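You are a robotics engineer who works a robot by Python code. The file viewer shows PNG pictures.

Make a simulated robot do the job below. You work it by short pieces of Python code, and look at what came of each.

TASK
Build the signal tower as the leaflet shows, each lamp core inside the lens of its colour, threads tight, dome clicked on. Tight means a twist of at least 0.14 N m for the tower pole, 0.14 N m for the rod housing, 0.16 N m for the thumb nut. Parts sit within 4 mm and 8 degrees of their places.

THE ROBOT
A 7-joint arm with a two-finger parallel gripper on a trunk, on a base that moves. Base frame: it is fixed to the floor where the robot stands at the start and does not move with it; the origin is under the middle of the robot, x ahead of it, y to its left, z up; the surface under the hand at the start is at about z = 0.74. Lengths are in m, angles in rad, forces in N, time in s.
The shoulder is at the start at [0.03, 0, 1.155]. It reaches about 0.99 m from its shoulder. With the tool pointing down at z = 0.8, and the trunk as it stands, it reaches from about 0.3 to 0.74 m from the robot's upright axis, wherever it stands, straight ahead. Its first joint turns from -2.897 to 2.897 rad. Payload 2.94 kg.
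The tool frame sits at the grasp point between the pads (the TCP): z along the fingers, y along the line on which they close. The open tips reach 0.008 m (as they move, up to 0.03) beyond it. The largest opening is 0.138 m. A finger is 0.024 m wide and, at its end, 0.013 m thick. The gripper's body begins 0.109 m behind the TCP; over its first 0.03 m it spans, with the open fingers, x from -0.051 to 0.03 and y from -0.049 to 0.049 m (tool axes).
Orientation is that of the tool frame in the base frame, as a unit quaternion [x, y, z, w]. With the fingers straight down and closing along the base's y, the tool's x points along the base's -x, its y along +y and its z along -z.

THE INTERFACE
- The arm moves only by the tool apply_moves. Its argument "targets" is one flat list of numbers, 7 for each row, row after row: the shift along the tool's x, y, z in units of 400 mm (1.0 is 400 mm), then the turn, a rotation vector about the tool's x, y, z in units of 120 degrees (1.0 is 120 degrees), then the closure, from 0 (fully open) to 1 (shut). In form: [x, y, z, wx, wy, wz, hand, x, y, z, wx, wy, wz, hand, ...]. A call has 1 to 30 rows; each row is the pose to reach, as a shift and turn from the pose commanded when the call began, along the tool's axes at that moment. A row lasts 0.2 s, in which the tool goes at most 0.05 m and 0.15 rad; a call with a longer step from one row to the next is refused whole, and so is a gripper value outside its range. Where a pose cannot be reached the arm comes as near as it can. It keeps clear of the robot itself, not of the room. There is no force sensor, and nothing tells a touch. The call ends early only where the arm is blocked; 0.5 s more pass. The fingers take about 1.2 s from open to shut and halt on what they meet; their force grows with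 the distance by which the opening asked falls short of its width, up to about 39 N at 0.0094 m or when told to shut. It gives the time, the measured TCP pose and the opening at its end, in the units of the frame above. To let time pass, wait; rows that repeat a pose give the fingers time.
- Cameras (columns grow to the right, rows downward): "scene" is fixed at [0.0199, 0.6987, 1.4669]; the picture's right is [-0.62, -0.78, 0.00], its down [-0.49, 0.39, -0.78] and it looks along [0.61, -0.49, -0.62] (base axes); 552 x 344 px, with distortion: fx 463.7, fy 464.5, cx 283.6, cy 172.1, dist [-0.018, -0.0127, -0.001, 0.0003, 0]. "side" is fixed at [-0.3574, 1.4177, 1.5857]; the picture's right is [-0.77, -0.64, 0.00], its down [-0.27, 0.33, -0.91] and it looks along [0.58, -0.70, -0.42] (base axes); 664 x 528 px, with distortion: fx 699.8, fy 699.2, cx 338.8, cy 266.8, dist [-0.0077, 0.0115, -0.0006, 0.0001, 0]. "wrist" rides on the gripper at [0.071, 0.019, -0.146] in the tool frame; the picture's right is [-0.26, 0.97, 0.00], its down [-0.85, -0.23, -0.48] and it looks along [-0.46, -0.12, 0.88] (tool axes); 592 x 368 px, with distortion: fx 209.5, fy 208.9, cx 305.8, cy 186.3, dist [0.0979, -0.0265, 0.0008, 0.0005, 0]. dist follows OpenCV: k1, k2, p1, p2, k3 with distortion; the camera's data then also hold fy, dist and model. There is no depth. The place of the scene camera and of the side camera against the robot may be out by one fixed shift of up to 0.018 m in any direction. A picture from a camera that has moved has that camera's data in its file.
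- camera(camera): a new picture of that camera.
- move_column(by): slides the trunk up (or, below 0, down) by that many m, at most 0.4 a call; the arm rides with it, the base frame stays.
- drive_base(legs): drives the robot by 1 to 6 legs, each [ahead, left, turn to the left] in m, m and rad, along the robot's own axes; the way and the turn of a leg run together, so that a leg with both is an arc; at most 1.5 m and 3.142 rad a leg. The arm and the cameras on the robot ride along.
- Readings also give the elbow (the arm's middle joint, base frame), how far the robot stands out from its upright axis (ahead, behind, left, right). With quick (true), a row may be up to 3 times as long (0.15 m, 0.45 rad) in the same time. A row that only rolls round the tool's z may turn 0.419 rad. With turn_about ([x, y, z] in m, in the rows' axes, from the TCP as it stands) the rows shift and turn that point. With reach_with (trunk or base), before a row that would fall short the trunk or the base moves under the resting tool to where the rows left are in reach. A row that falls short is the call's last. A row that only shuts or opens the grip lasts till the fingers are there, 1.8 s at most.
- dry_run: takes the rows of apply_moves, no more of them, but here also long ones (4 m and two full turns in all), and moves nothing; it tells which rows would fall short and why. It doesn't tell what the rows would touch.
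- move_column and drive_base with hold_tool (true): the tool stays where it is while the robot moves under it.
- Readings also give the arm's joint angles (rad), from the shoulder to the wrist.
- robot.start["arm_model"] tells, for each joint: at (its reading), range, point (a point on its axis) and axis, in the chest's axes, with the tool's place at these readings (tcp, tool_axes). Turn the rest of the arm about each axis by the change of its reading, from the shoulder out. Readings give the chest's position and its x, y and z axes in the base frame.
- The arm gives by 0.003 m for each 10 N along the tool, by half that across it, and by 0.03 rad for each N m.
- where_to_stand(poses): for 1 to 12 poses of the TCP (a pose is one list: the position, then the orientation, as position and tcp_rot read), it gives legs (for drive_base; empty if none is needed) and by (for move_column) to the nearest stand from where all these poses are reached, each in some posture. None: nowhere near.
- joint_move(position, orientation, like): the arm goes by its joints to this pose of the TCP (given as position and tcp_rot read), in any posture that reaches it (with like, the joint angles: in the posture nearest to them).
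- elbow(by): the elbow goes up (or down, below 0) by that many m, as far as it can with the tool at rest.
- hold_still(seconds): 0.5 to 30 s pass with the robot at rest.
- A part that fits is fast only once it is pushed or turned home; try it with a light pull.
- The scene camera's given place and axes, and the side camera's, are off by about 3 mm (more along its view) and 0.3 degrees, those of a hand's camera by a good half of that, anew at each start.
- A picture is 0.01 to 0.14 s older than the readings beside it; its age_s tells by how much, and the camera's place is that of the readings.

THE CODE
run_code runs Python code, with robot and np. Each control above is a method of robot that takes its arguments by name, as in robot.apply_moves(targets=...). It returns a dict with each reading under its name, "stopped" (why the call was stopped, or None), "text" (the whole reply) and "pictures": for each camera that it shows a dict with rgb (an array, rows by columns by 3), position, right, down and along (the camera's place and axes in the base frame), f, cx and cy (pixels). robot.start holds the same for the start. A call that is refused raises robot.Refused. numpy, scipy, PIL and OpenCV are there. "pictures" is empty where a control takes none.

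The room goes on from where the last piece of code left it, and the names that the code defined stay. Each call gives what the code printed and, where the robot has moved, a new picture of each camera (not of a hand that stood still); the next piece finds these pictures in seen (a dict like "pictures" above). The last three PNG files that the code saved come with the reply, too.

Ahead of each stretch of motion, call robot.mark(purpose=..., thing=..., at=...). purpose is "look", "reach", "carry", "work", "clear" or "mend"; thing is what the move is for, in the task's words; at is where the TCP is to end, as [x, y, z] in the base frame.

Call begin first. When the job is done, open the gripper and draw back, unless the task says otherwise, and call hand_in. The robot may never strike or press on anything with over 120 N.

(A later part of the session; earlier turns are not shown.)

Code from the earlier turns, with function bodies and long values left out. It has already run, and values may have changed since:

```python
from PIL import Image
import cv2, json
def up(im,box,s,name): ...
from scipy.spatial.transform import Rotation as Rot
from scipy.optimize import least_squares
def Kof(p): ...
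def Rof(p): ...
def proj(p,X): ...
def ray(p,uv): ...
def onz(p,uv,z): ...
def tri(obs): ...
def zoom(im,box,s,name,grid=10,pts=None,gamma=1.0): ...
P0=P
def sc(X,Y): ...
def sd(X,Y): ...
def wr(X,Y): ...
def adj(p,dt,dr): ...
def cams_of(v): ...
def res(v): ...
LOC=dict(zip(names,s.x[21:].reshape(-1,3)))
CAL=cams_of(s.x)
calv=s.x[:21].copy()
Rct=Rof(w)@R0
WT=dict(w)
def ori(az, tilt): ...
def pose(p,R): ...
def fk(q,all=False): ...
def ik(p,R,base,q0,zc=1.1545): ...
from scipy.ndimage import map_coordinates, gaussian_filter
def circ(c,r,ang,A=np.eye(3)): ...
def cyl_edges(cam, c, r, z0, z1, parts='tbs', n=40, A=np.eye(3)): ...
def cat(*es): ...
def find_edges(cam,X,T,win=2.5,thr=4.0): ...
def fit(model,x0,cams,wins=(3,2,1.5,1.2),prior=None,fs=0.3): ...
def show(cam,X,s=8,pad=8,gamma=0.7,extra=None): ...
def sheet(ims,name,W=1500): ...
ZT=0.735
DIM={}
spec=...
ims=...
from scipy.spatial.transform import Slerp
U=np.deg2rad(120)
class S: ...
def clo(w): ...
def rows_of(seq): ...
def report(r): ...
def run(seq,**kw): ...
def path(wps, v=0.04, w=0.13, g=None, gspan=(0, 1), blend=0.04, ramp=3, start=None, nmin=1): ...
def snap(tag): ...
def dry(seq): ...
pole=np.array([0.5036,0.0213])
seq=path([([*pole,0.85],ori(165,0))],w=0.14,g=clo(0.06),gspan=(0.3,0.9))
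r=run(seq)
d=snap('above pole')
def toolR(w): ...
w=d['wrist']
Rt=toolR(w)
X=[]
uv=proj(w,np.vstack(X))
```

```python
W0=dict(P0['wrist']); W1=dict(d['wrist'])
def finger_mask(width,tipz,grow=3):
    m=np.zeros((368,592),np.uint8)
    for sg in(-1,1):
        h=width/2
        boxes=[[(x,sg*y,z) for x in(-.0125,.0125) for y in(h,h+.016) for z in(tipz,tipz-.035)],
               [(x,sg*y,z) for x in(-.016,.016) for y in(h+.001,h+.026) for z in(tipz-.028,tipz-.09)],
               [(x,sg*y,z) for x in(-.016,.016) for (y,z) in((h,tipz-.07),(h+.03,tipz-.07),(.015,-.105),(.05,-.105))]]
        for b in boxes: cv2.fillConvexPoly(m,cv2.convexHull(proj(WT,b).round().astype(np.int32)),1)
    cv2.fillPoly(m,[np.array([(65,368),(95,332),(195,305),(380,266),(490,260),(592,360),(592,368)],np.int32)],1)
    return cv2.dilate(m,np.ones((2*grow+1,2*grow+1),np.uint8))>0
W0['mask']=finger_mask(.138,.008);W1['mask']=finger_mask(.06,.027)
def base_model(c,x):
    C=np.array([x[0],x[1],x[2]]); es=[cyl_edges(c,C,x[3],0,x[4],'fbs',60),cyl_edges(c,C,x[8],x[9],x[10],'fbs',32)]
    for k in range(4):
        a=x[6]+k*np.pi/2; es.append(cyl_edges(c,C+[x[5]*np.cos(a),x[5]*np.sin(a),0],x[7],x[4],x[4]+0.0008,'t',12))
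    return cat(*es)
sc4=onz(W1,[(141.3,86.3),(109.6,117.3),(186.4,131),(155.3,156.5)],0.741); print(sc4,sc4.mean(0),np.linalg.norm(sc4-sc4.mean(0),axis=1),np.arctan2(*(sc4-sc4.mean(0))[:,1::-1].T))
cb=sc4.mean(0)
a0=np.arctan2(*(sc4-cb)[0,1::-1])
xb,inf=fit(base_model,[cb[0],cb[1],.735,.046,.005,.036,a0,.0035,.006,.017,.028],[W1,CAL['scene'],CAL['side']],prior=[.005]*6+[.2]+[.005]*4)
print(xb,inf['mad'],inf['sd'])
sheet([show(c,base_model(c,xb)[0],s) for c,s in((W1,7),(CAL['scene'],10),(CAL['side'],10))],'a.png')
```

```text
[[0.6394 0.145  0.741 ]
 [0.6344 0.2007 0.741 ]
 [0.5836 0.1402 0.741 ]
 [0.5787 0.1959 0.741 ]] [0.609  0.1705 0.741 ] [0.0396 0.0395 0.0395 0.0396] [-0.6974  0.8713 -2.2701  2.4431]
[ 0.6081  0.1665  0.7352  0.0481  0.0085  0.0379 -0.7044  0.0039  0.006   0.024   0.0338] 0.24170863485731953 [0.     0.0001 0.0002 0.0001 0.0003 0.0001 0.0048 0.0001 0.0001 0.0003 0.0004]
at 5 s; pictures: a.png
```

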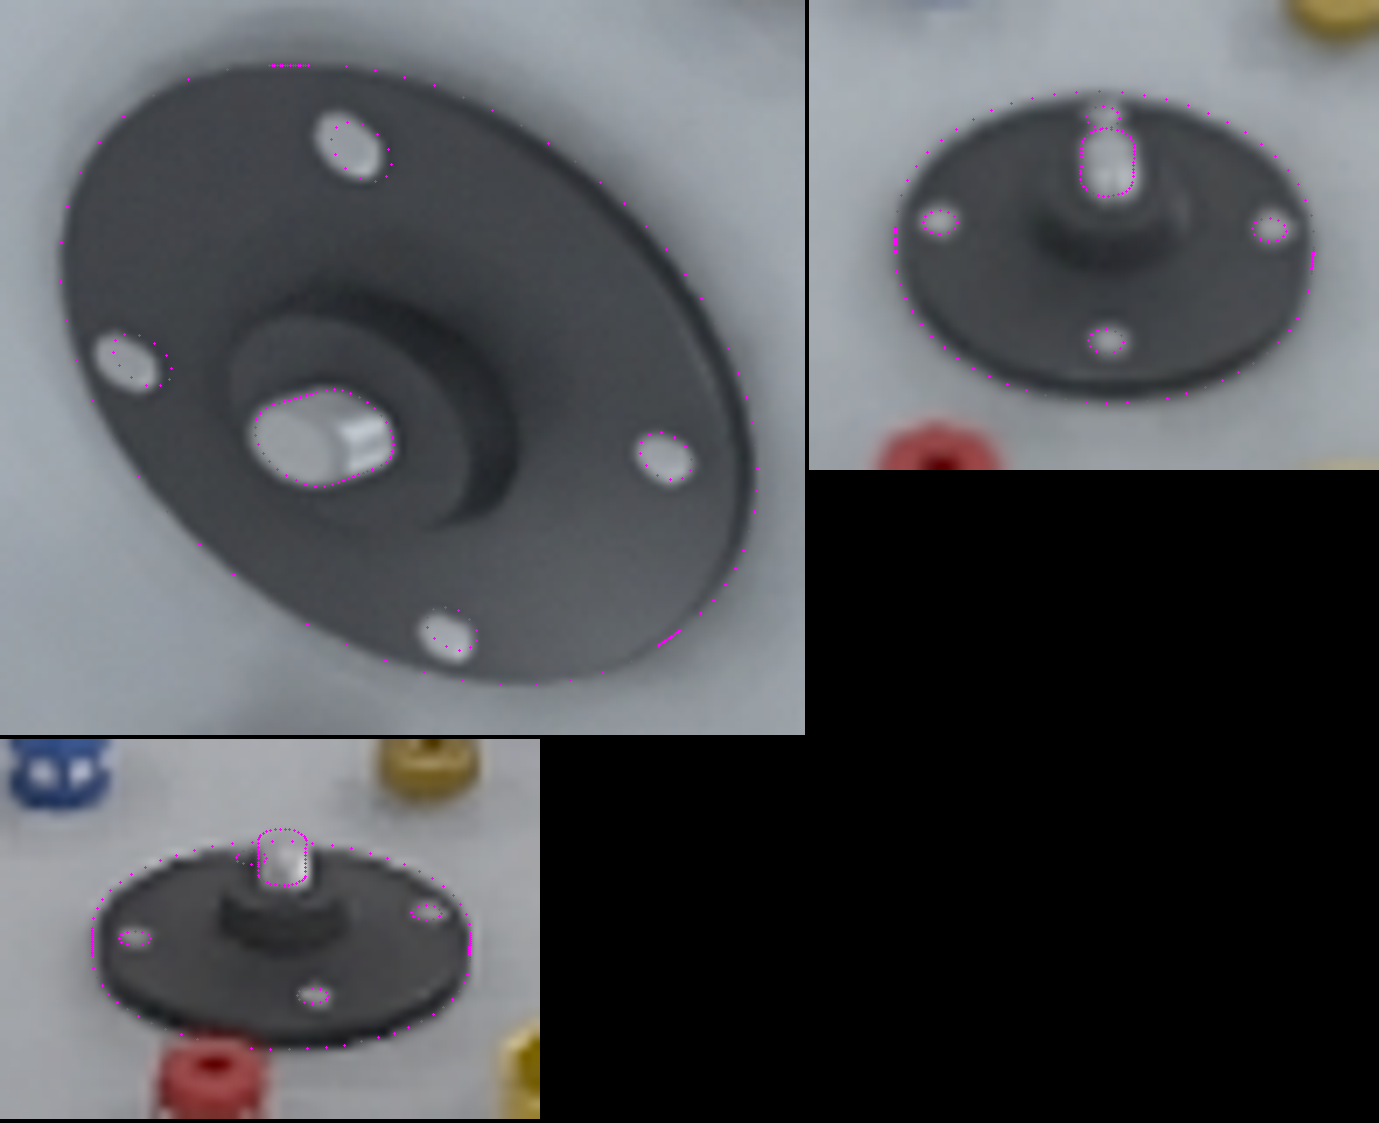

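```python
import time
from scipy.sparse import lil_matrix
TYPE=dict(ylens='lens',glens='lens',blens='lens',rlens='lens',wlens='lens',rcore='core',gcore='core',bcore='core',ycore='core',wcore='core',d1='disc',d2='disc',d3='disc',d4='disc',buz='buz',dome='dome',nut='nut',rodbase='hous',poletip='pole',base='base')
PAR={'zt':np.array([0.735]),
 'lens':np.array([.024,.030,.021]),'core':np.array([.0133,.0225,.0045]),'disc':np.array([.025,.003,.007,.0045,.0095]),'buz':np.array([.0045,.025]),'dome':np.array([.0242,.0286]),
 'nut':np.array([.014,.004,.013,.004]),'hous':np.array([.0243,.030,.004,.24]),'pole':np.array([.0135,.050]),'base':np.array([.048,.007,.038,-.70,.0039,.006,.023,.033,.009])}
for k in TYPE: PAR['xy_'+k]=(DIM[k][:2] if k in DIM else LOC[k][:2] if k in LOC else xb[:2]).copy()
def part_edges(c,typ,C,D,A=np.eye(3),n=36):
    C=np.array(C,float)
    if typ=='lens': return cyl_edges(c,C,D[0],0,D[1],'fbs',n,A)
    if typ=='core': return cat(cyl_edges(c,C,D[0],0,D[1],'fbs',n,A),cyl_edges(c,C,D[2],0,D[1],'t',12,A))
    if typ=='disc': return cat(cyl_edges(c,C,D[0],D[1],D[2],'fb',n+12,A),cyl_edges(c,C,D[3],0,D[4],'t',12,A))
    if typ=='buz': return cyl_edges(c,C,D[0],0,D[1],'t',12,A)
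    if typ=='dome': return cyl_edges(c,C,D[0],0,D[1],'fbs',n,A)
    if typ=='nut': return cat(cyl_edges(c,C,D[0],D[1],D[2],'fb',n,A),cyl_edges(c,C,D[3],0,D[2],'t',12,A))
    if typ=='hous': return cat(cyl_edges(c,C,D[0],0,D[1],'fbs',n,A),cyl_edges(c,C,D[2],D[1]+0.04,D[3],'s',n,A))
    if typ=='pole': return cyl_edges(c,C,D[0],0,D[1],'fbs',n,A)
    if typ=='base':
        es=[cyl_edges(c,C,D[0],0,D[1],'fbs',60),cyl_edges(c,C,D[5],D[6],D[7],'fbs',24)]
        for k in range(4):
            a=D[3]+k*np.pi/2; es.append(cyl_edges(c,C+[D[2]*np.cos(a),D[2]*np.sin(a),0],D[4],0,D[8],'t',12))
        return cat(*es)
MOUNT_P=np.array([0.0714,0.0187,-0.1458])
def wcam(w,mount,dev=np.zeros(6)):
    Rt=toolR(w); q=adj(w,Rt.apply(mount[:3])+dev[:3],Rt.apply(mount[3:])+dev[3:]); return q
def tcam(mount):
    t=dict(WT); t['position']=MOUNT_P; return adj(t,mount[:3],mount[3:])
def prep(c):
    c=dict(c); c['_f']=np.stack([gaussian_filter(c['rgb'][...,k].astype(float),0.5) for k in range(3)]); return c
VIEWS={'scene':prep(P0['scene']),'side':prep(P0['side']),'w0':prep(W0),'w1':prep(W1)}
allp=list(TYPE)
VIS={'scene':allp,'side':allp,'w0':['ylens','rlens','rcore','bcore','wcore','dome','nut','rodbase','poletip','d1','d2','d4'],'w1':['ylens','rcore','nut','poletip','d1','d2','gcore','ycore','base']}
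PAR.update(common=calv[0:3].copy(),scene=calv[3:9].copy(),side=calv[9:15].copy(),mount=np.zeros(6),w0=np.zeros(6),w1=np.zeros(6),bias=np.zeros(3),f0=np.array([.0695,.008]),f1=np.array([.030,.027]))
FING={'f0':[((.012,-1),(219.6,182.0)),((-.012,-1),(232.2,205.6)),((.012,1),(393.3,138.5)),((-.012,1),(395.3,167.3))],
      'f1':[((.012,-1),(269.2,161.3)),((-.012,-1),(278.2,184.3)),((.012,1),(336.8,143.6))]}
PRI={'common':[.009]*3,'scene':[.003]*3+[.004]*3,'side':[.003]*3+[.004]*3,'mount':[.0015]*3+[.0025]*3,'bias':[.2]*3}
def camof(v,P):
    if v in('scene','side'): return adj(VIEWS[v],P['common']+P[v][:3],P[v][3:])
    return wcam(VIEWS[v],P['mount'],P[v])
def BA(free,views,wins=(2.5,1.5,1.2),devsig=[.0005]*3+[.001]*3,verbose=True):
    P=PAR; idx={};o=0
    for k in free: idx[k]=slice(o,o+len(P[k]));o+=len(P[k])
    for win in wins:
        blocks=[]
        for v in views:
            c=camof(v,P)
            for k in VIS[v]:
                X,T=part_edges(c,TYPE[k],[*P['xy_'+k],P['zt'][0]],P[TYPE[k]]); m,nr,wt=find_edges(c,X,T,win)
                if k in('wlens','wcore','poletip'): wt=wt*0.5
                uv=m; g=c['_f'].mean(0); sgn=np.sign(map_coordinates(g,(uv+nr).T[::-1],order=1)-map_coordinates(g,(uv-nr).T[::-1],order=1))*np.minimum(1,np.abs(map_coordinates(g,(uv+nr).T[::-1],order=1)-map_coordinates(g,(uv-nr).T[::-1],order=1))/60)
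                bi={'scene':0,'side':1}.get(v,2)
                def fn(P,v=v,k=k,m=m,nr=nr,wt=wt,sgn=sgn,bi=bi):
                    c=camof(v,P); return (((proj(c,part_edges(c,TYPE[k],[*P['xy_'+k],P['zt'][0]],P[TYPE[k]])[0])-m)*nr).sum(1)+P['bias'][bi]*sgn)*wt/0.5
                blocks.append((fn,['zt','xy_'+k,TYPE[k],v,'bias']+(['common'] if v in('scene','side') else ['mount']),True,(v,k)))
            if v not in('scene','side'): blocks.append((lambda P,v=v:P[v]/np.array(devsig),[v],False,None))
        for k,sg in PRI.items(): blocks.append((lambda P,k=k,sg=sg:P[k]/np.array(sg),[k],False,None))
        for f,ob in FING.items(): blocks.append((lambda P,f=f,ob=ob:np.concatenate([proj(tcam(P['mount']),[x,s*P[f][0],P[f][1]])[0]-uv for (x,s),uv in ob])/0.3,[f,'mount'],False,None))
        for it in range(3):
            H=np.eye(o)*1/0.02**2;gr=np.zeros(o);stats={}
            for fn,ks,rob,tag in blocks:
                r=fn(P); wt=1/(1+(r/(0.6*max(1,win/1.5)))**2) if rob else np.ones(len(r)); J=[];I=[]
                if tag: stats.setdefault(tag[0],[]).extend(np.abs(r[r!=0])*0.5)
                for k in ks:
                    if k not in idx: continue
                    for j in range(len(P[k])):
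                        P[k][j]+=1e-6;J.append((fn(P)-r)/1e-6);P[k][j]-=1e-6;I.append(idx[k].start+j)
                if not J: continue
                J=np.array(J).T;H[np.ix_(I,I)]+=J.T@(J*wt[:,None]);gr[I]+=J.T@(r*wt)
            dx=-np.linalg.solve(H,gr)
            for k in free: P[k]+=dx[idx[k]]
    sdv=np.sqrt(np.diag(np.linalg.inv(H)))
    if verbose:
        print({k:round(float(np.median(v)),3) for k,v in stats.items()})
        for k in free: print(k,P[k],sdv[idx[k]])
t=time.time();BA(list(PAR),list(VIEWS));print(time.time()-t)
def overlay(v,box,s,name):
    c=camof(v,PAR); X=np.vstack([part_edges(c,TYPE[k],[*PAR['xy_'+k],PAR['zt'][0]],PAR[TYPE[k]])[0] for k in VIS[v]]); zoom(c['rgb'],box,s,name,20,proj(c,X),0.8)
overlay('w1',(0,0,390,290),3.8,'a.png')
```

```text
{'scene': 0.102, 'side': 0.116, 'w0': 0.13, 'w1': 0.127}
zt [0.739] [0.0018]
lens [0.0239 0.0288 0.021 ] [0.0001 0.0003 0.02  ]
core [0.0132 0.0226 0.0043] [0.0001 0.0002 0.0001]
disc [0.0246 0.0028 0.007  0.004  0.0092] [0.0001 0.0002 0.0002 0.0001 0.0002]
buz [0.0042 0.0243] [0.0003 0.0011]
dome [0.0241 0.0287] [0.0002 0.0004]
nut [0.0135 0.0039 0.0135 0.0043] [0.0001 0.0004 0.0003 0.0001]
hous [0.0242 0.0295 0.0041 0.2378] [0.0002 0.0004 0.0002 0.02  ]
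pole [0.0137 0.0492] [0.0002 0.0008]
base [ 0.0478  0.0071  0.0382 -0.6957  0.0038  0.0059  0.0233  0.0328  0.0102] [0.0002 0.0002 0.0002 0.0031 0.0001 0.0001 0.0003 0.0004 0.0002]
xy_ylens [0.4806 0.2027] [0.0005 0.0008]
xy_glens [0.7299 0.6273] [0.0012 0.0019]
xy_blens [0.8862 0.53  ] [0.0015 0.0018]
xy_rlens [ 0.7152 -0.2279] [0.0009 0.0009]
xy_wlens [0.7587 0.2784] [0.0012 0.0012]
xy_rcore [0.5612 0.251 ] [0.0006 0.0009]
xy_gcore [0.5164 0.4501] [0.0008 0.0014]
xy_bcore [0.7098 0.1284] [0.0009 0.0008]
xy_ycore [0.6102 0.4046] [0.0008 0.0013]
xy_wcore [0.4967 0.0986] [0.0005 0.0007]
xy_d1 [0.6526 0.3314] [0.0008 0.0011]
xy_d2 [0.5124 0.371 ] [0.0007 0.0012]
xy_d3 [0.6728 0.5201] [0.001  0.0016]
xy_d4 [0.8074 0.4369] [0.0012 0.0015]
xy_buz [0.7852 0.5261] [0.0018 0.0018]
xy_dome [ 0.6494 -0.022 ] [0.0007 0.0005]
xy_nut [0.6341 0.0664] [0.0007 0.0006]
xy_rodbase [0.8594 0.3501] [0.0013 0.0013]
xy_poletip [0.5034 0.0201] [0.0005 0.0005]
xy_base [0.6066 0.1644] [0.0006 0.0007]
common [ 0.013  -0.0063  0.0041] [0.003  0.0036 0.0031]
scene [-0.0006  0.0004  0.0009 -0.0002  0.0068  0.001 ] [0.0022 0.0023 0.0021 0.0009 0.0012 0.0014]
side [ 0.0021 -0.0011 -0.0004  0.0005 -0.0003  0.0001] [0.0023 0.0024 0.0022 0.0007 0.0009 0.0014]
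mount [-0.0008  0.0002  0.0001 -0.0005  0.0002 -0.0022] [0.0004 0.0002 0.0015 0.0009 0.001  0.0012]
w0 [-0.     -0.0003  0.0004 -0.0003 -0.0006  0.0001] [0.0005 0.0004 0.0004 0.0008 0.0009 0.0008]
w1 [ 0.      0.0003 -0.0004 -0.0002 -0.0007 -0.0002] [0.0005 0.0004 0.0004 0.0009 0.0009 0.0008]
bias [-0.0666 -0.0198 -0.0795] [0.0161 0.0154 0.0183]
f0 [0.0695 0.0084] [0.0004 0.0017]
f1 [0.0305 0.0293] [0.0002 0.0018]
15.863746881484985
at 5 s; pictures: a.png
```

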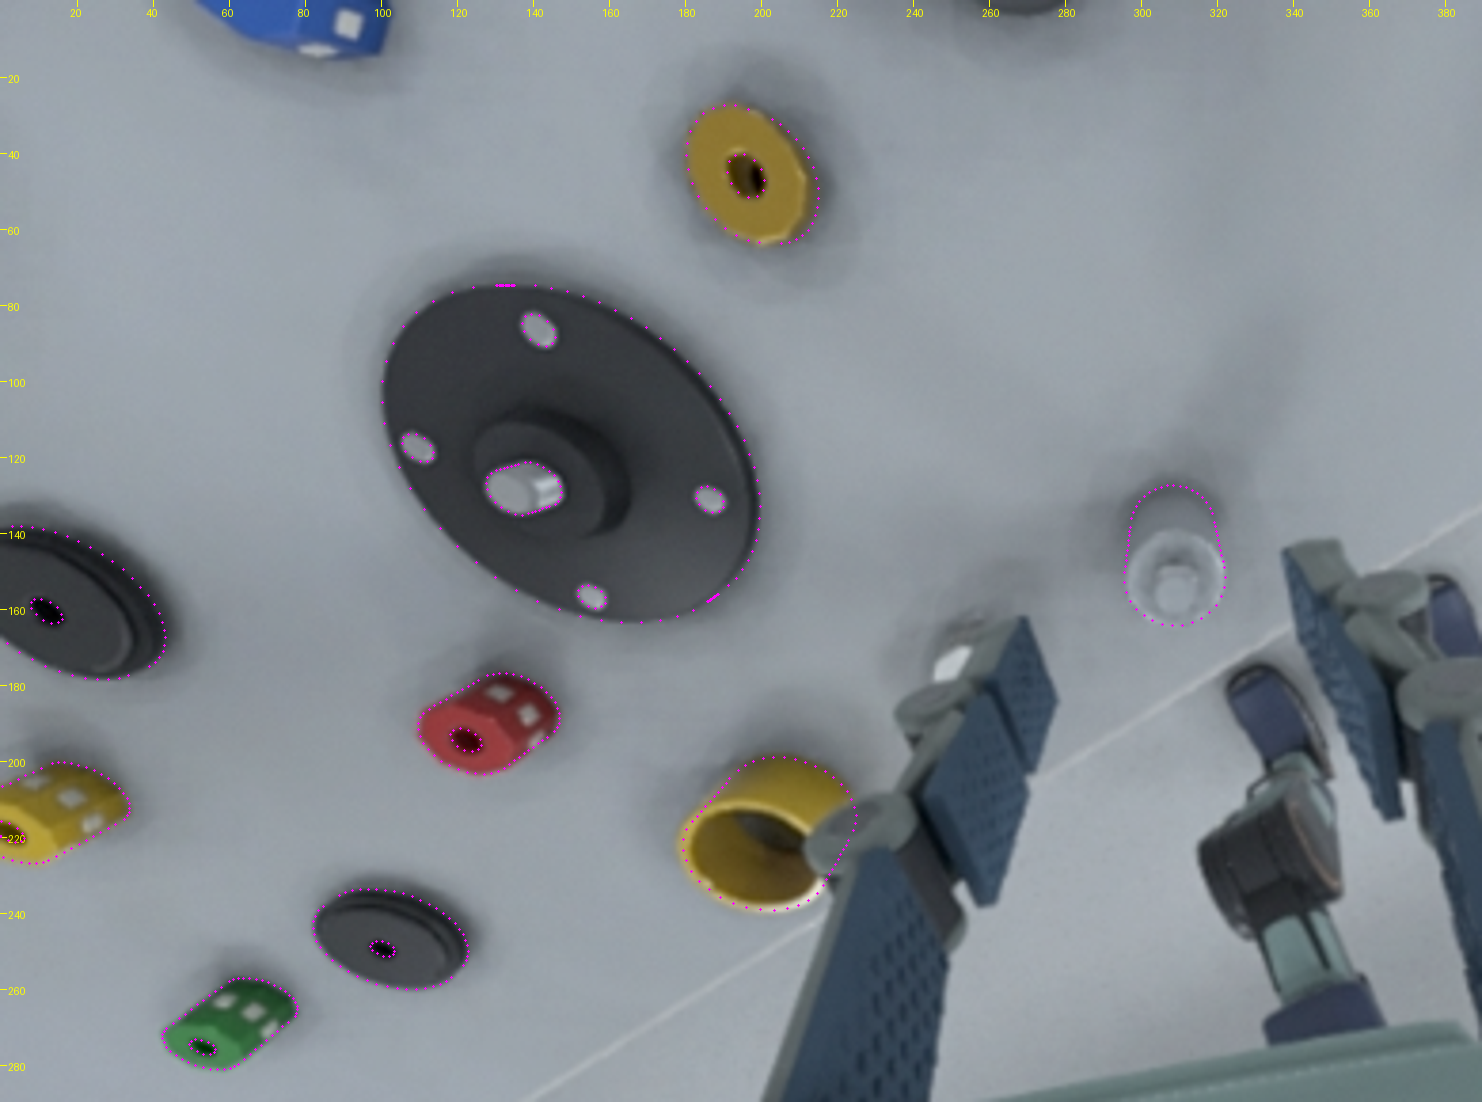

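```python
def tool_of(c):
    # tool pose that belongs to a corrected wrist camera
    t=tcam(PAR['mount']); Rt=Rot.from_matrix(Rof(c).T@Rof(t)); return c['position']-Rt.apply(t['position']),Rt
pt,Rt=tool_of(camof('w1',PAR)); print(pt,pt-S.p)
S.p=S.p+np.array([0.0006,0.0020,0.0005])
tgt=np.r_[PAR['xy_poletip'],0.791]
seq=path([(tgt,S.R)],v=0.025,g=clo(0.045),gspan=(0,0.8),ramp=2)
seq+=[(tgt,S.R,clo(0.021))]
r=run(seq); d=snap('pole gripped')
zoom(d['wrist']['rgb'],(230,115,390,235),9,'a.png',10,gamma=0.9)
```

```text
[0.5043 0.0232 0.8508] [0.0007 0.0019 0.0008]
t 7.0 stop None pos [0.5014 0.0179 0.7914] err mm [-2.  -2.2  0.4] rot err mrad [-0.3 -2.  -3. ] w 0.027 q [0.314, 0.913, 0.443, 1.855, -0.723, 0.538, -2.264] chest [0.0008, -0.0002, 1.1545]
at 7 s; pictures: scene, wrist, side, a.png
```

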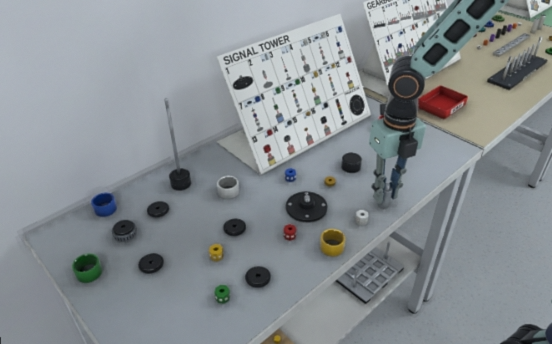

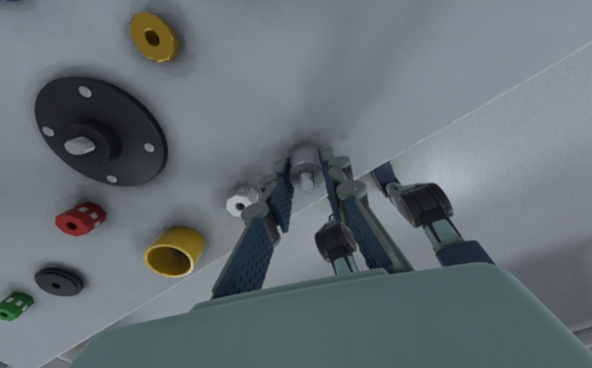

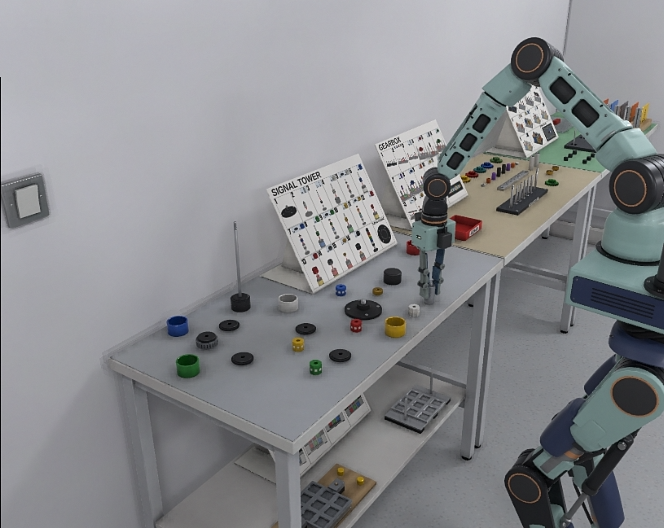

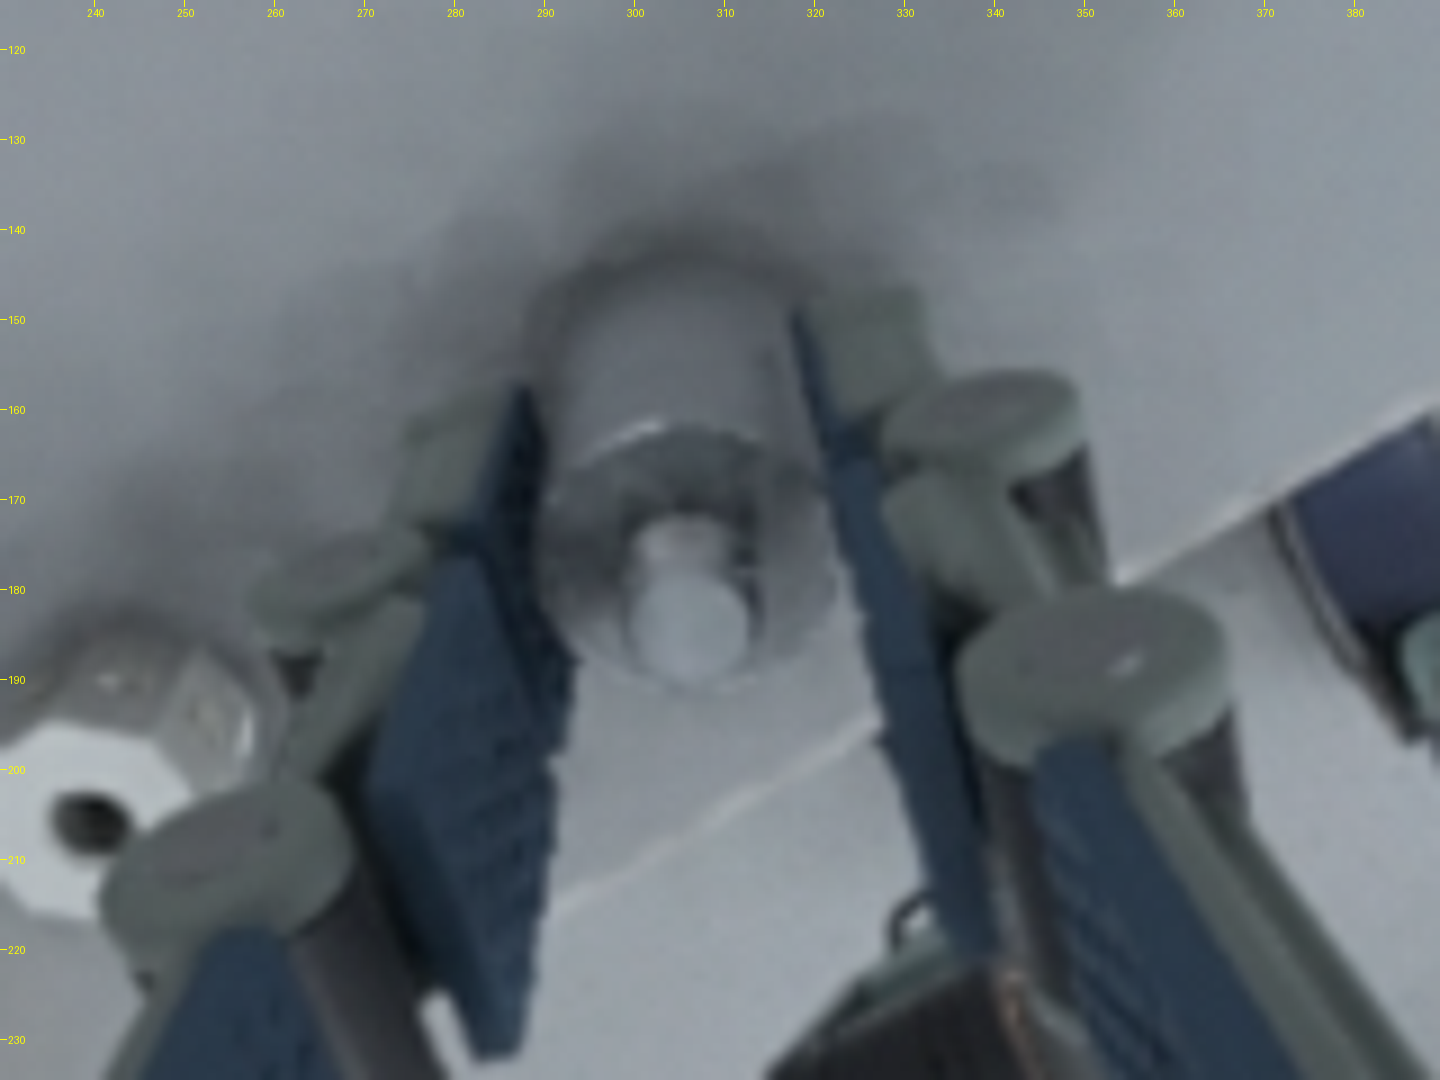

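```python
def addview(name,d,vis,tipz=0.030,extra=None):
    w=prep(d['wrist']); w['mask']=finger_mask(d['r']['gripper_width'],tipz)
    if extra is not None: w['mask']=w['mask']|extra
    VIEWS[name]=w;VIS[name]=vis;PAR[name]=np.zeros(6); w['cmd']=(d['p'],d['R'])
def cmderr(name):
    pt,Rt=tool_of(camof(name,PAR)); p,R=VIEWS[name]['cmd']; print(name,'tool',pt,'minus cmd mm',np.round((pt-p)*1e3,2),'mrad',np.round((Rt*R.inv()).as_rotvec()*1e3,1)); return pt,Rt
addview('w2',d,['ylens','rcore','nut','d2','gcore','base','wcore'])
BA(list(PAR),list(VIEWS),verbose=False)
for k in('zt','xy_base','xy_poletip','mount','w0','w1','w2','base','core','disc','lens'): print(k,PAR[k])
pt,Rt=cmderr('w2')
overlay('w2',(0,0,390,330),3.8,'a.png')
def handcam(d):
    t=tcam(PAR['mount']); t['rgb']=d['wrist']['rgb']; t.pop('_f',None); t['mask']=None; return t
t=handcam(d); Adown=np.diag([-1.,1,-1])
zb=pt[2]-PAR['zt'][0]
m=lambda c,x: cat(cyl_edges(c,[x[0],x[1],zb],x[2],0,x[3],'t',40,Adown),cyl_edges(c,[x[0],x[1],zb],x[4],x[3],x[5],'fbs',24,Adown))
x,inf=fit(m,[0,0,.0137,.0492,.0055,.059],[t],wins=(2,1.5,1),prior=[.003,.003,.001,.0005,.001,.002]);print(zb,x,inf['mad'],inf['sd'])
show(t,m(t,x)[0],14,15).save('b.png')
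```

```text
zt [0.7384]
xy_base [0.6065 0.1649]
xy_poletip [0.5032 0.0202]
mount [-0.0008  0.      0.0002 -0.0014  0.0003 -0.0025]
w0 [-0.0001 -0.0003  0.0002 -0.0005 -0.0004  0.0001]
w1 [-0.0002  0.0005 -0.0004  0.0001 -0.0005 -0.0007]
w2 [ 0.0003 -0.0001  0.0001 -0.0007  0.      0.0005]
base [ 0.0479  0.0071  0.0382 -0.6957  0.0038  0.0059  0.0231  0.0331  0.0102]
core [0.0132 0.0226 0.0044]
disc [0.0246 0.0027 0.0071 0.0041 0.0093]
lens [0.0241 0.0283 0.021 ]
w2 tool [0.5019 0.0196 0.7919] minus cmd mm [-1.52 -0.47  0.92] mrad [-1.4 -2.7 -1.8]
0.05350268692322402 [-0.0003 -0.0001  0.0133  0.0491  0.005   0.06  ] 0.1612263604431004 [0.0003 0.0001 0.0001 0.0005 0.0001 0.0008]
at 7 s; pictures: a.png, b.png
```

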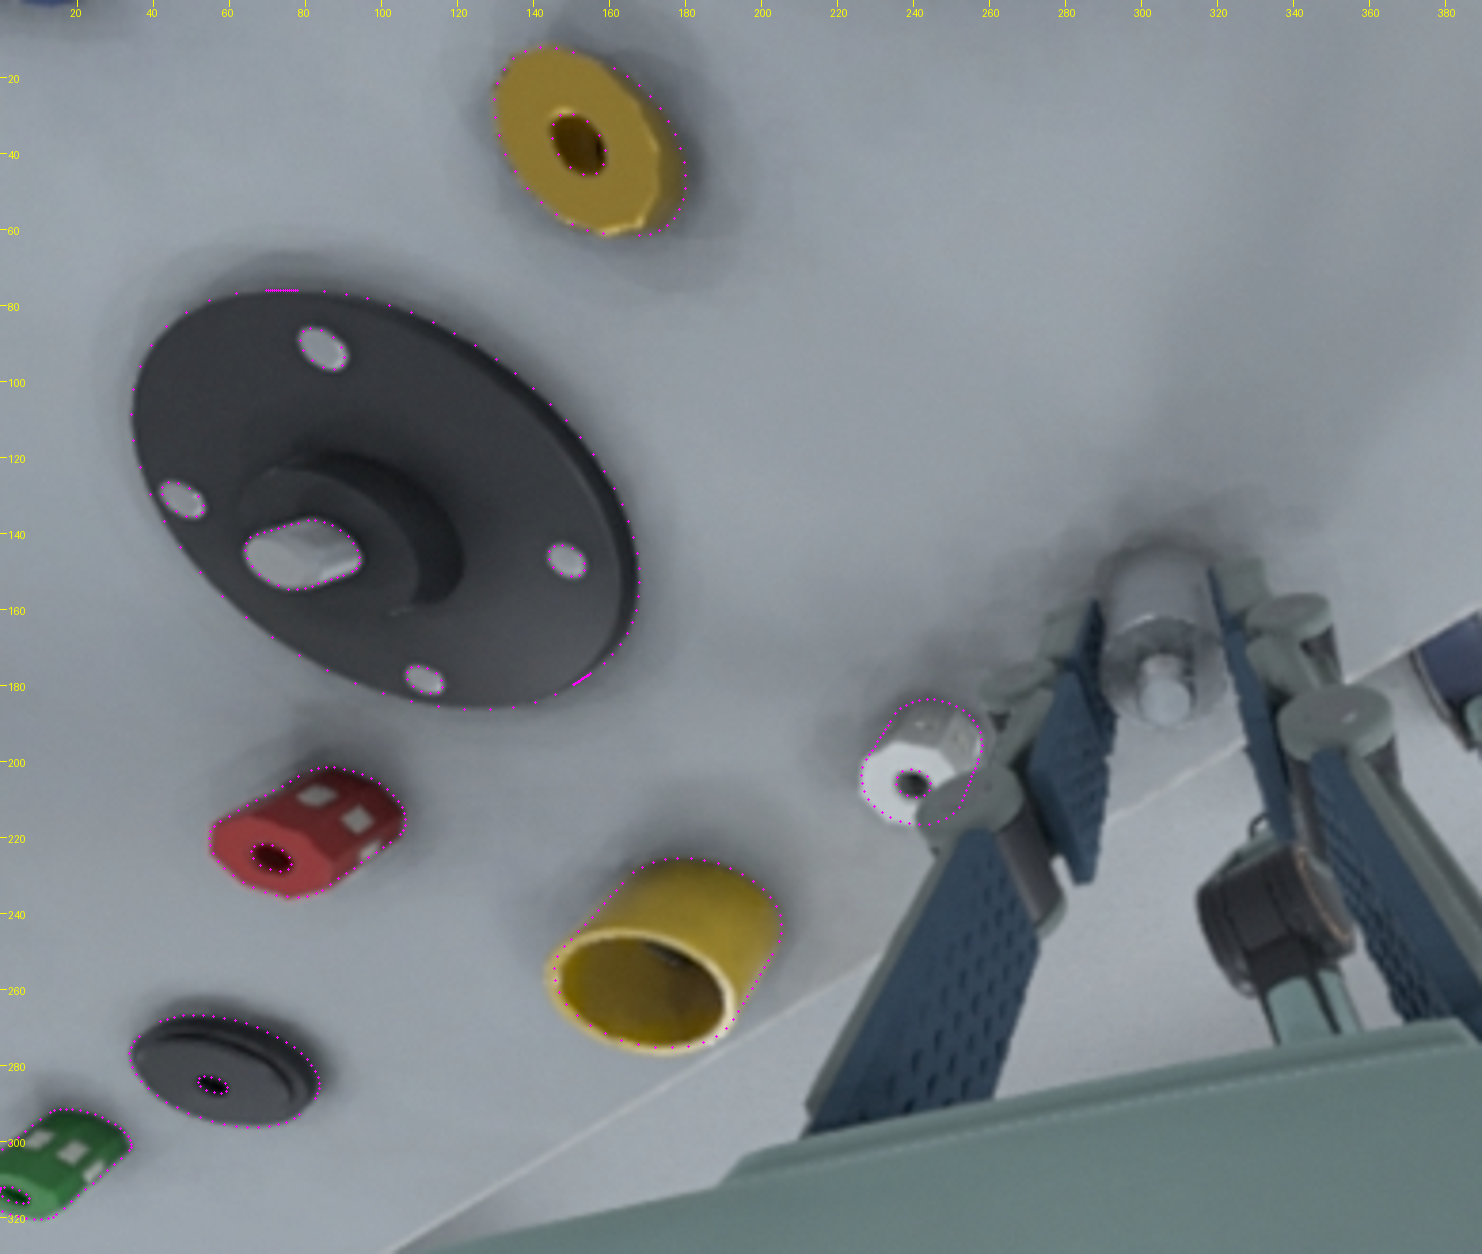

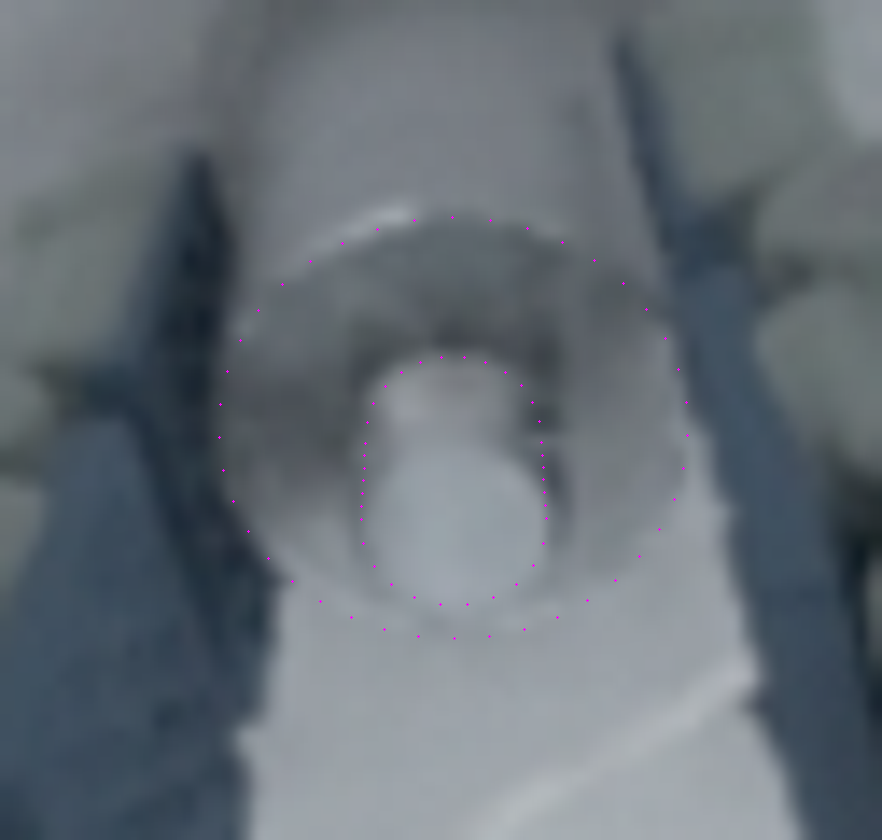

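```python
TW=PAR['xy_base'].copy()
robot.mark(purpose='carry',thing='tower pole',at=[*map(float,TW),0.822])
R1=ori(178,0)
seq=path([(S.p+[0.004,0.006,0.055],S.R),([*(TW-[0.004,0.006]),0.85],R1),([*TW,0.830],R1)],v=0.035,blend=0.025)
print(len(seq)); r=run(seq); d=snap('pole over stud')
addview('w3',d,['nut','bcore','rcore','d1','base','wcore','wlens','dome'])
BA(['w3'],['w3']); pt,Rt=cmderr('w3')
overlay('w3',(0,0,592,330),2.5,'a.png')
zoom(d['wrist']['rgb'],(245,95,365,205),12,'b.png',10,gamma=0.6)
```

```text
9
t 9.2 stop None pos [0.6042 0.1632 0.8288] err mm [-2.3 -1.7 -1.2] rot err mrad [-2.1 -4.  -3.1] w 0.027 q [0.068, 1.094, 0.585, 1.337, -0.675, 0.908, -2.423] chest [0.0009, -0.0002, 1.1545]
{'w3': 0.166}
w3 [ 0.0003  0.      0.0008 -0.     -0.0003  0.0007] [0.0002 0.0002 0.0001 0.0006 0.0009 0.0004]
w3 tool [0.6057 0.1648 0.8293] minus cmd mm [-0.77 -0.08 -0.67] mrad [-2.3 -6.2 -0.8]
at 9 s; pictures: scene, wrist, side, a.png, b.png
```

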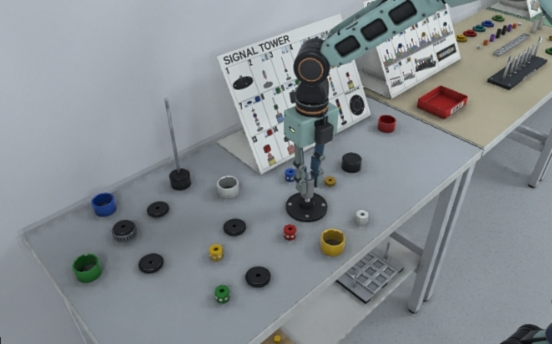

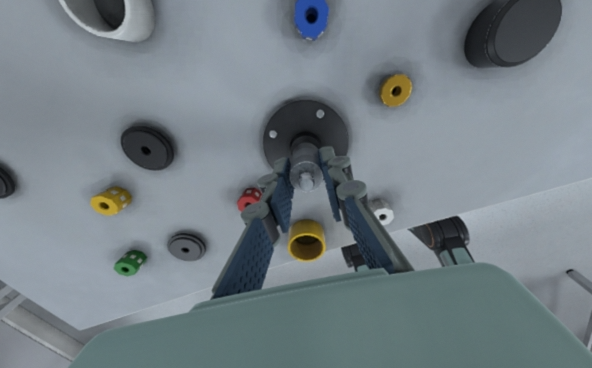

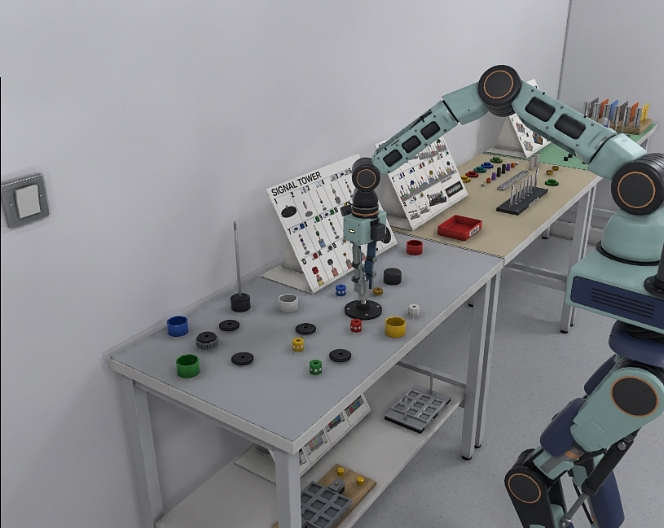

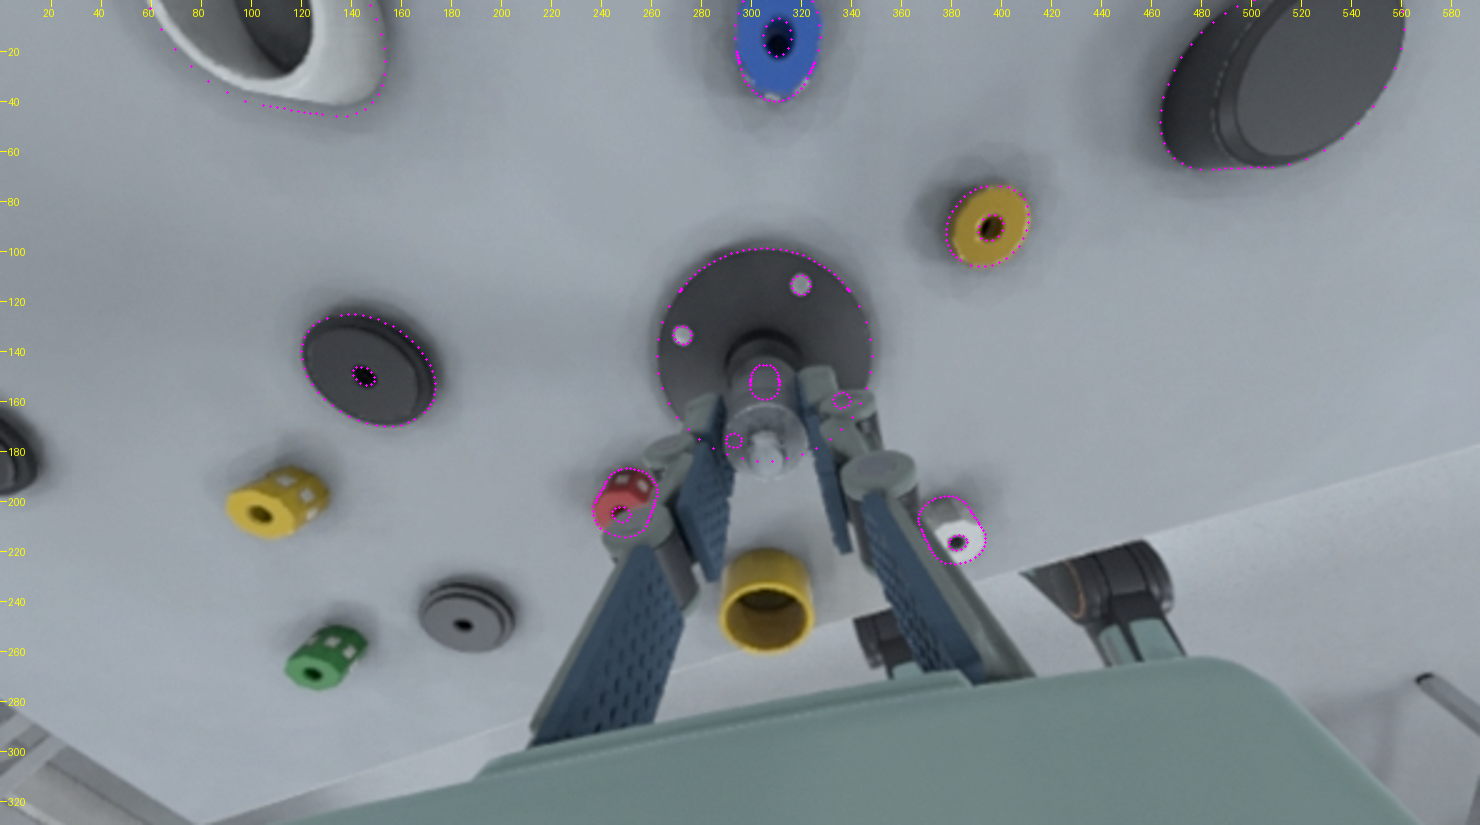

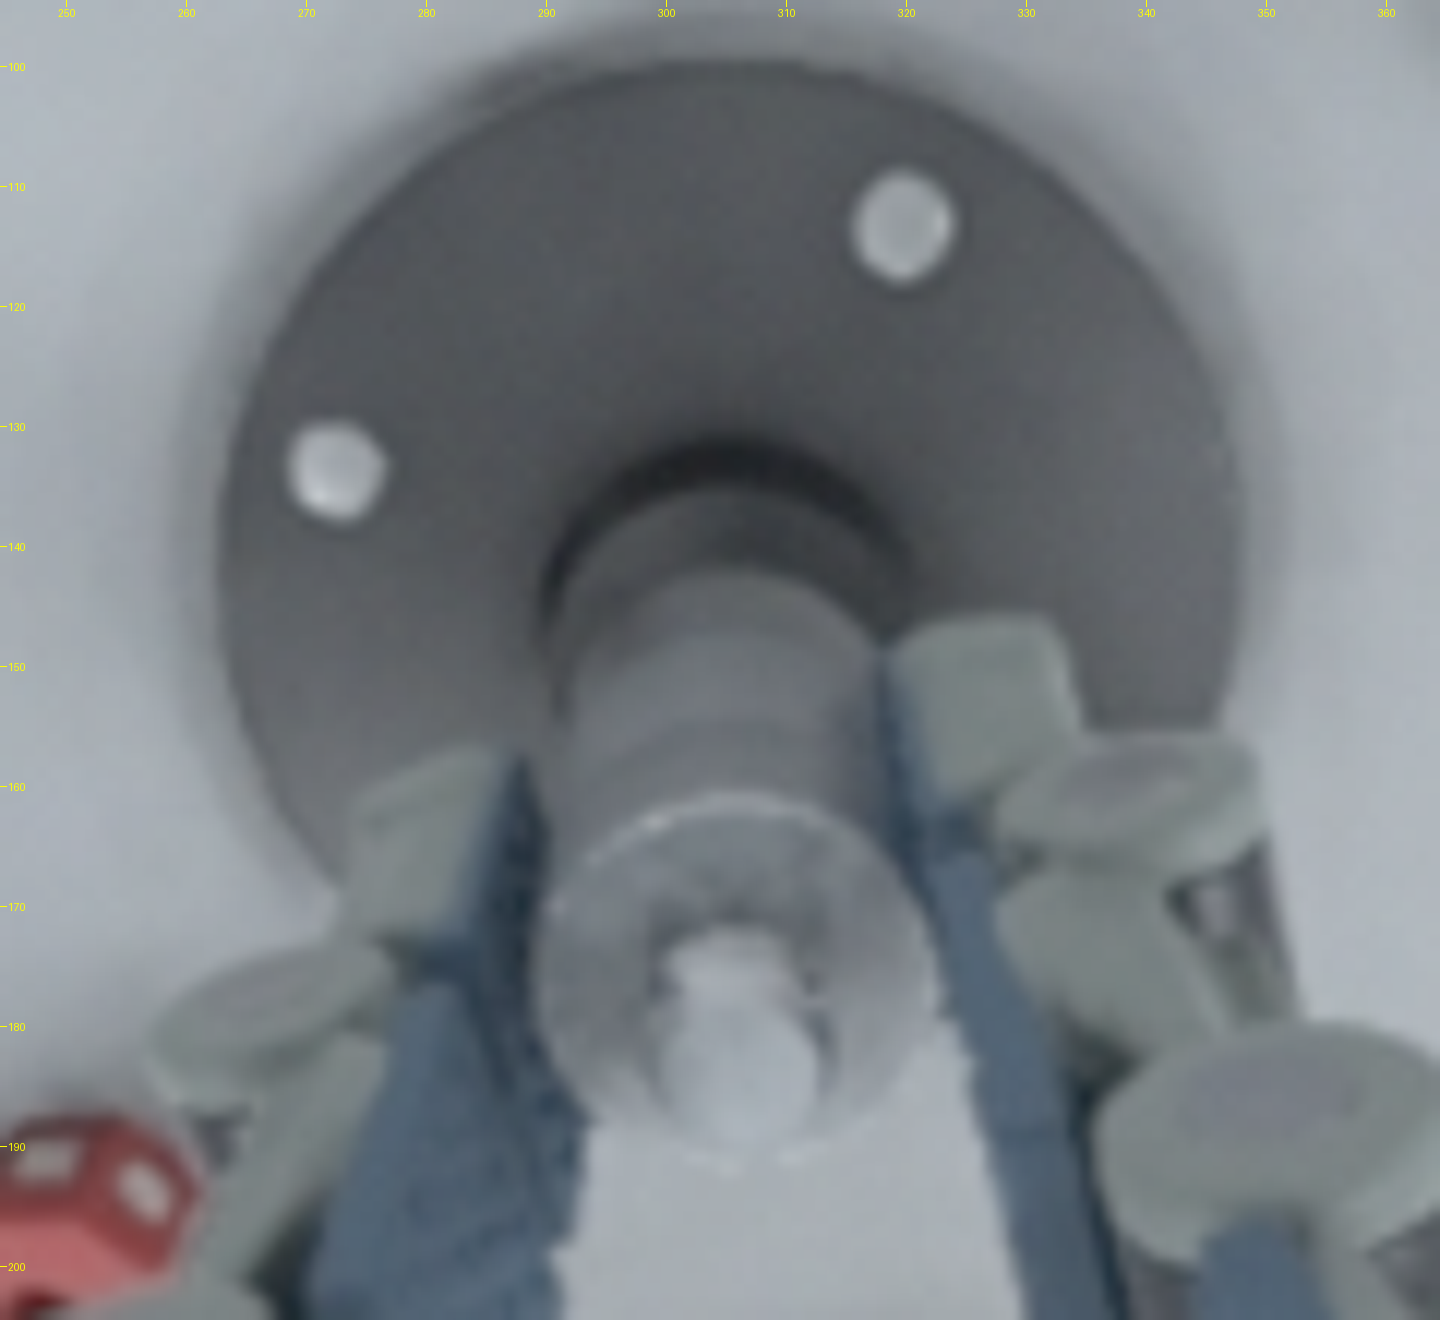

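```python
c=camof('w3',PAR); c['mask']=None
zb=pt[2]-0.0535
m=lambda c,x: cat(cyl_edges(c,[x[0],x[1],zb],x[2],0,x[3],'tb',40),)
x,inf=fit(m,[*TW,.0135,.0495],[c],wins=(2,1.5,1),prior=[.003,.003,.001,.003]);print(x,x[:2]-TW,inf['mad'],inf['sd'])
m2=lambda c,x: cyl_edges(c,[x[0],x[1],PAR['zt'][0]+.0231],x[2],0,0,'b',40)
x2,inf=fit(m2,[*TW,.017],[c],wins=(2,1.5,1),prior=[.001,.001,.003]);print(x2,x2[:2]-TW,inf['mad'],inf['sd'])
cs=[dict(camof(v,PAR),rgb=d[v]['rgb'],_f=None) for v in('scene','side')]
sheet([show(c,np.vstack([m(c,x)[0],m2(c,x2)[0]]),12,8)]+[show(k,np.vstack([cyl_edges(k,[*x[:2],zb],x[2],0,x[3],'bs')[0],part_edges(k,'base',[*TW,PAR['zt'][0]],PAR['base'])[0]]),12,5) for k in cs],'a.png',1800)
```

```text
[0.6067 0.1647 0.0133 0.049 ] [ 0.0002 -0.0002] 0.11134504213140012 [0.0002 0.0001 0.0001 0.0004]
[0.6069 0.1647 0.0162] [ 0.0004 -0.0001] 0.04019822588695876 [0.0006 0.0002 0.0005]
at 9 s; pictures: a.png
```

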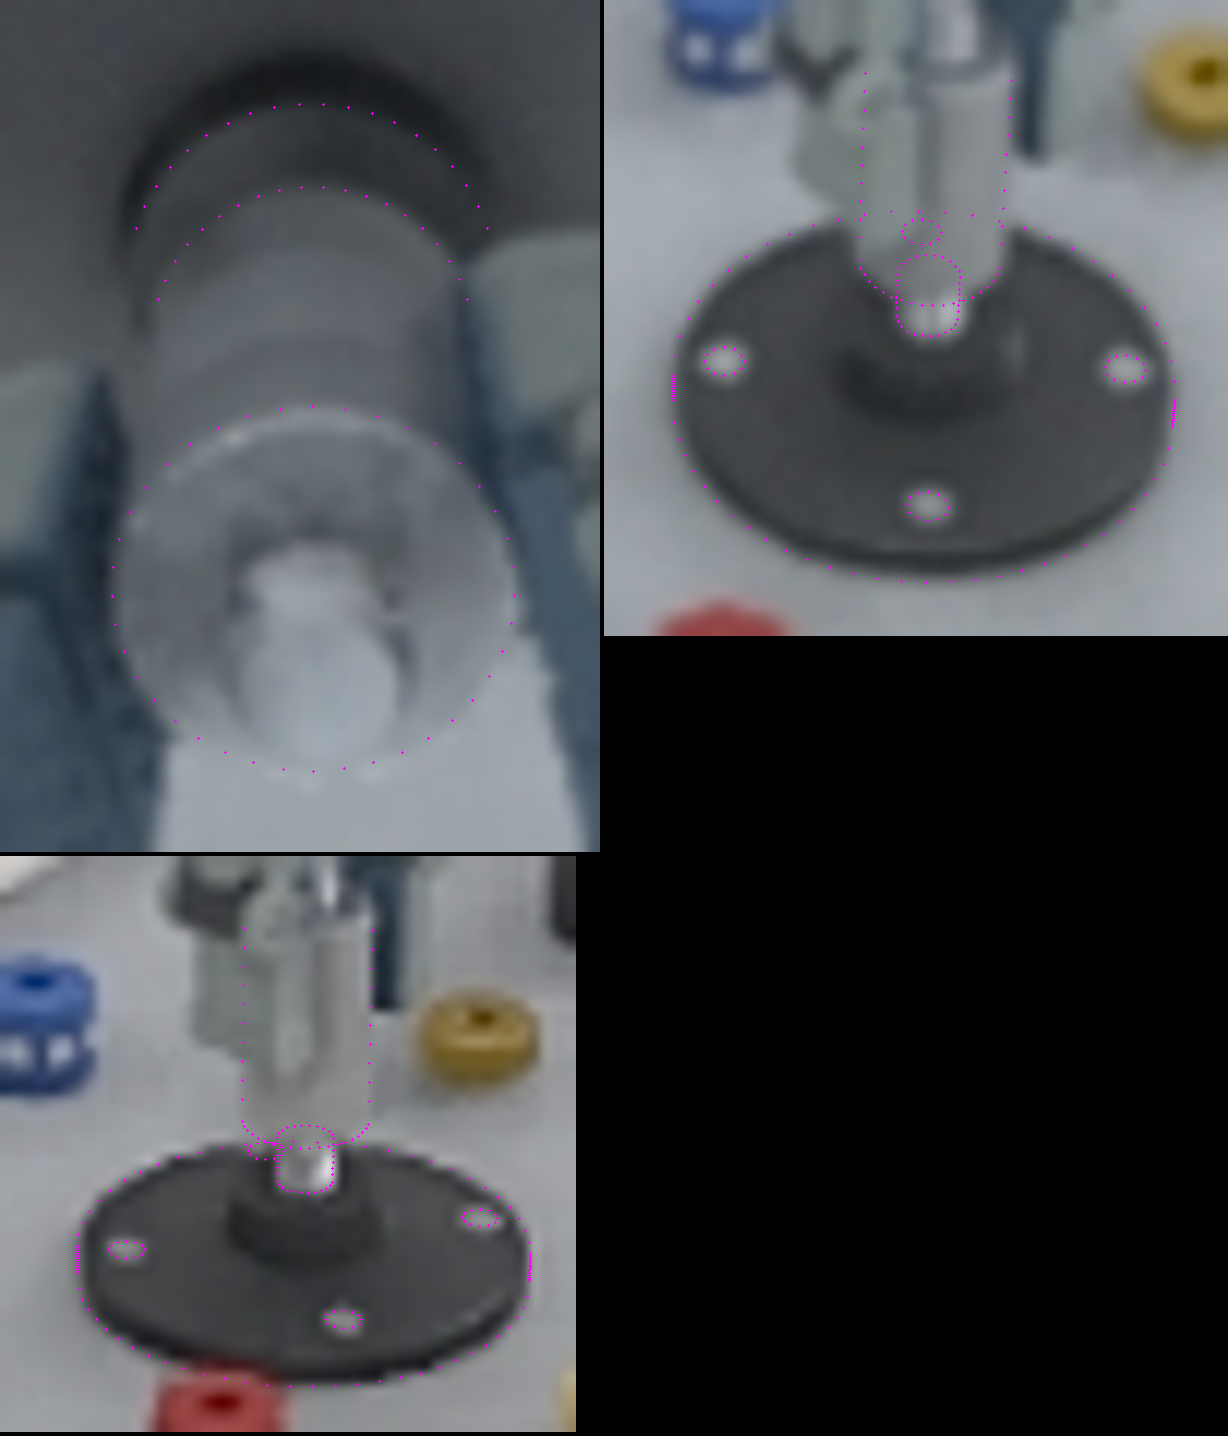

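```python
def camtool(d):
    return tool_of(wcam(d['wrist'],PAR['mount']))
def state(tag):
    d=snap(tag); pt,Rt=camtool(d)
    print(tag,'cam-tool',pt,'minus cmd mm',np.round((pt-S.p)*1e3,2),'mrad',np.round((Rt*S.R.inv()).as_rotvec()*1e3,1)); return d
def pose_from(d,vis,name='tmp',tipz=0.03):
    addview(name,d,vis,tipz); BA([name],[name],wins=(2,1.2),verbose=False); return cmderr(name)
pt_,Rt_=camtool(d); print(pt_-S.p,(Rt_*S.R.inv()).as_rotvec()*1e3)
seq=path([(S.p+[0,0,-0.009],S.R)],v=0.003,ramp=2)
r=run(seq); d=state('pole on stud'); pt,Rt=pose_from(d,['nut','bcore','d1','base','wcore','dome','ycore','gcore','d2'],'w4')
zoom(d['wrist']['rgb'],(245,95,365,205),10,'b.png',10,gamma=0.6)
```

```text
[-0.0011 -0.     -0.0015] [-2.2913 -5.8512 -1.4584]
t 10.5 stop None pos [0.6055 0.1634 0.8199] err mm [-1.  -1.5 -1.1] rot err mrad [-0.  -2.  -3.1] w 0.027 q [0.066, 1.108, 0.579, 1.332, -0.679, 0.899, -2.423] chest [0.001, -0.0001, 1.1544]
pole on stud cam-tool [0.606  0.1641 0.8214] minus cmd mm [-0.48 -0.81  0.36] mrad [-0.6 -1.8 -2.4]
w4 tool [0.6063 0.1644 0.8216] minus cmd mm [-0.19 -0.43  0.58] mrad [-0.9 -2.9 -1.1]
at 10 s; pictures: scene, wrist, side, b.png
```

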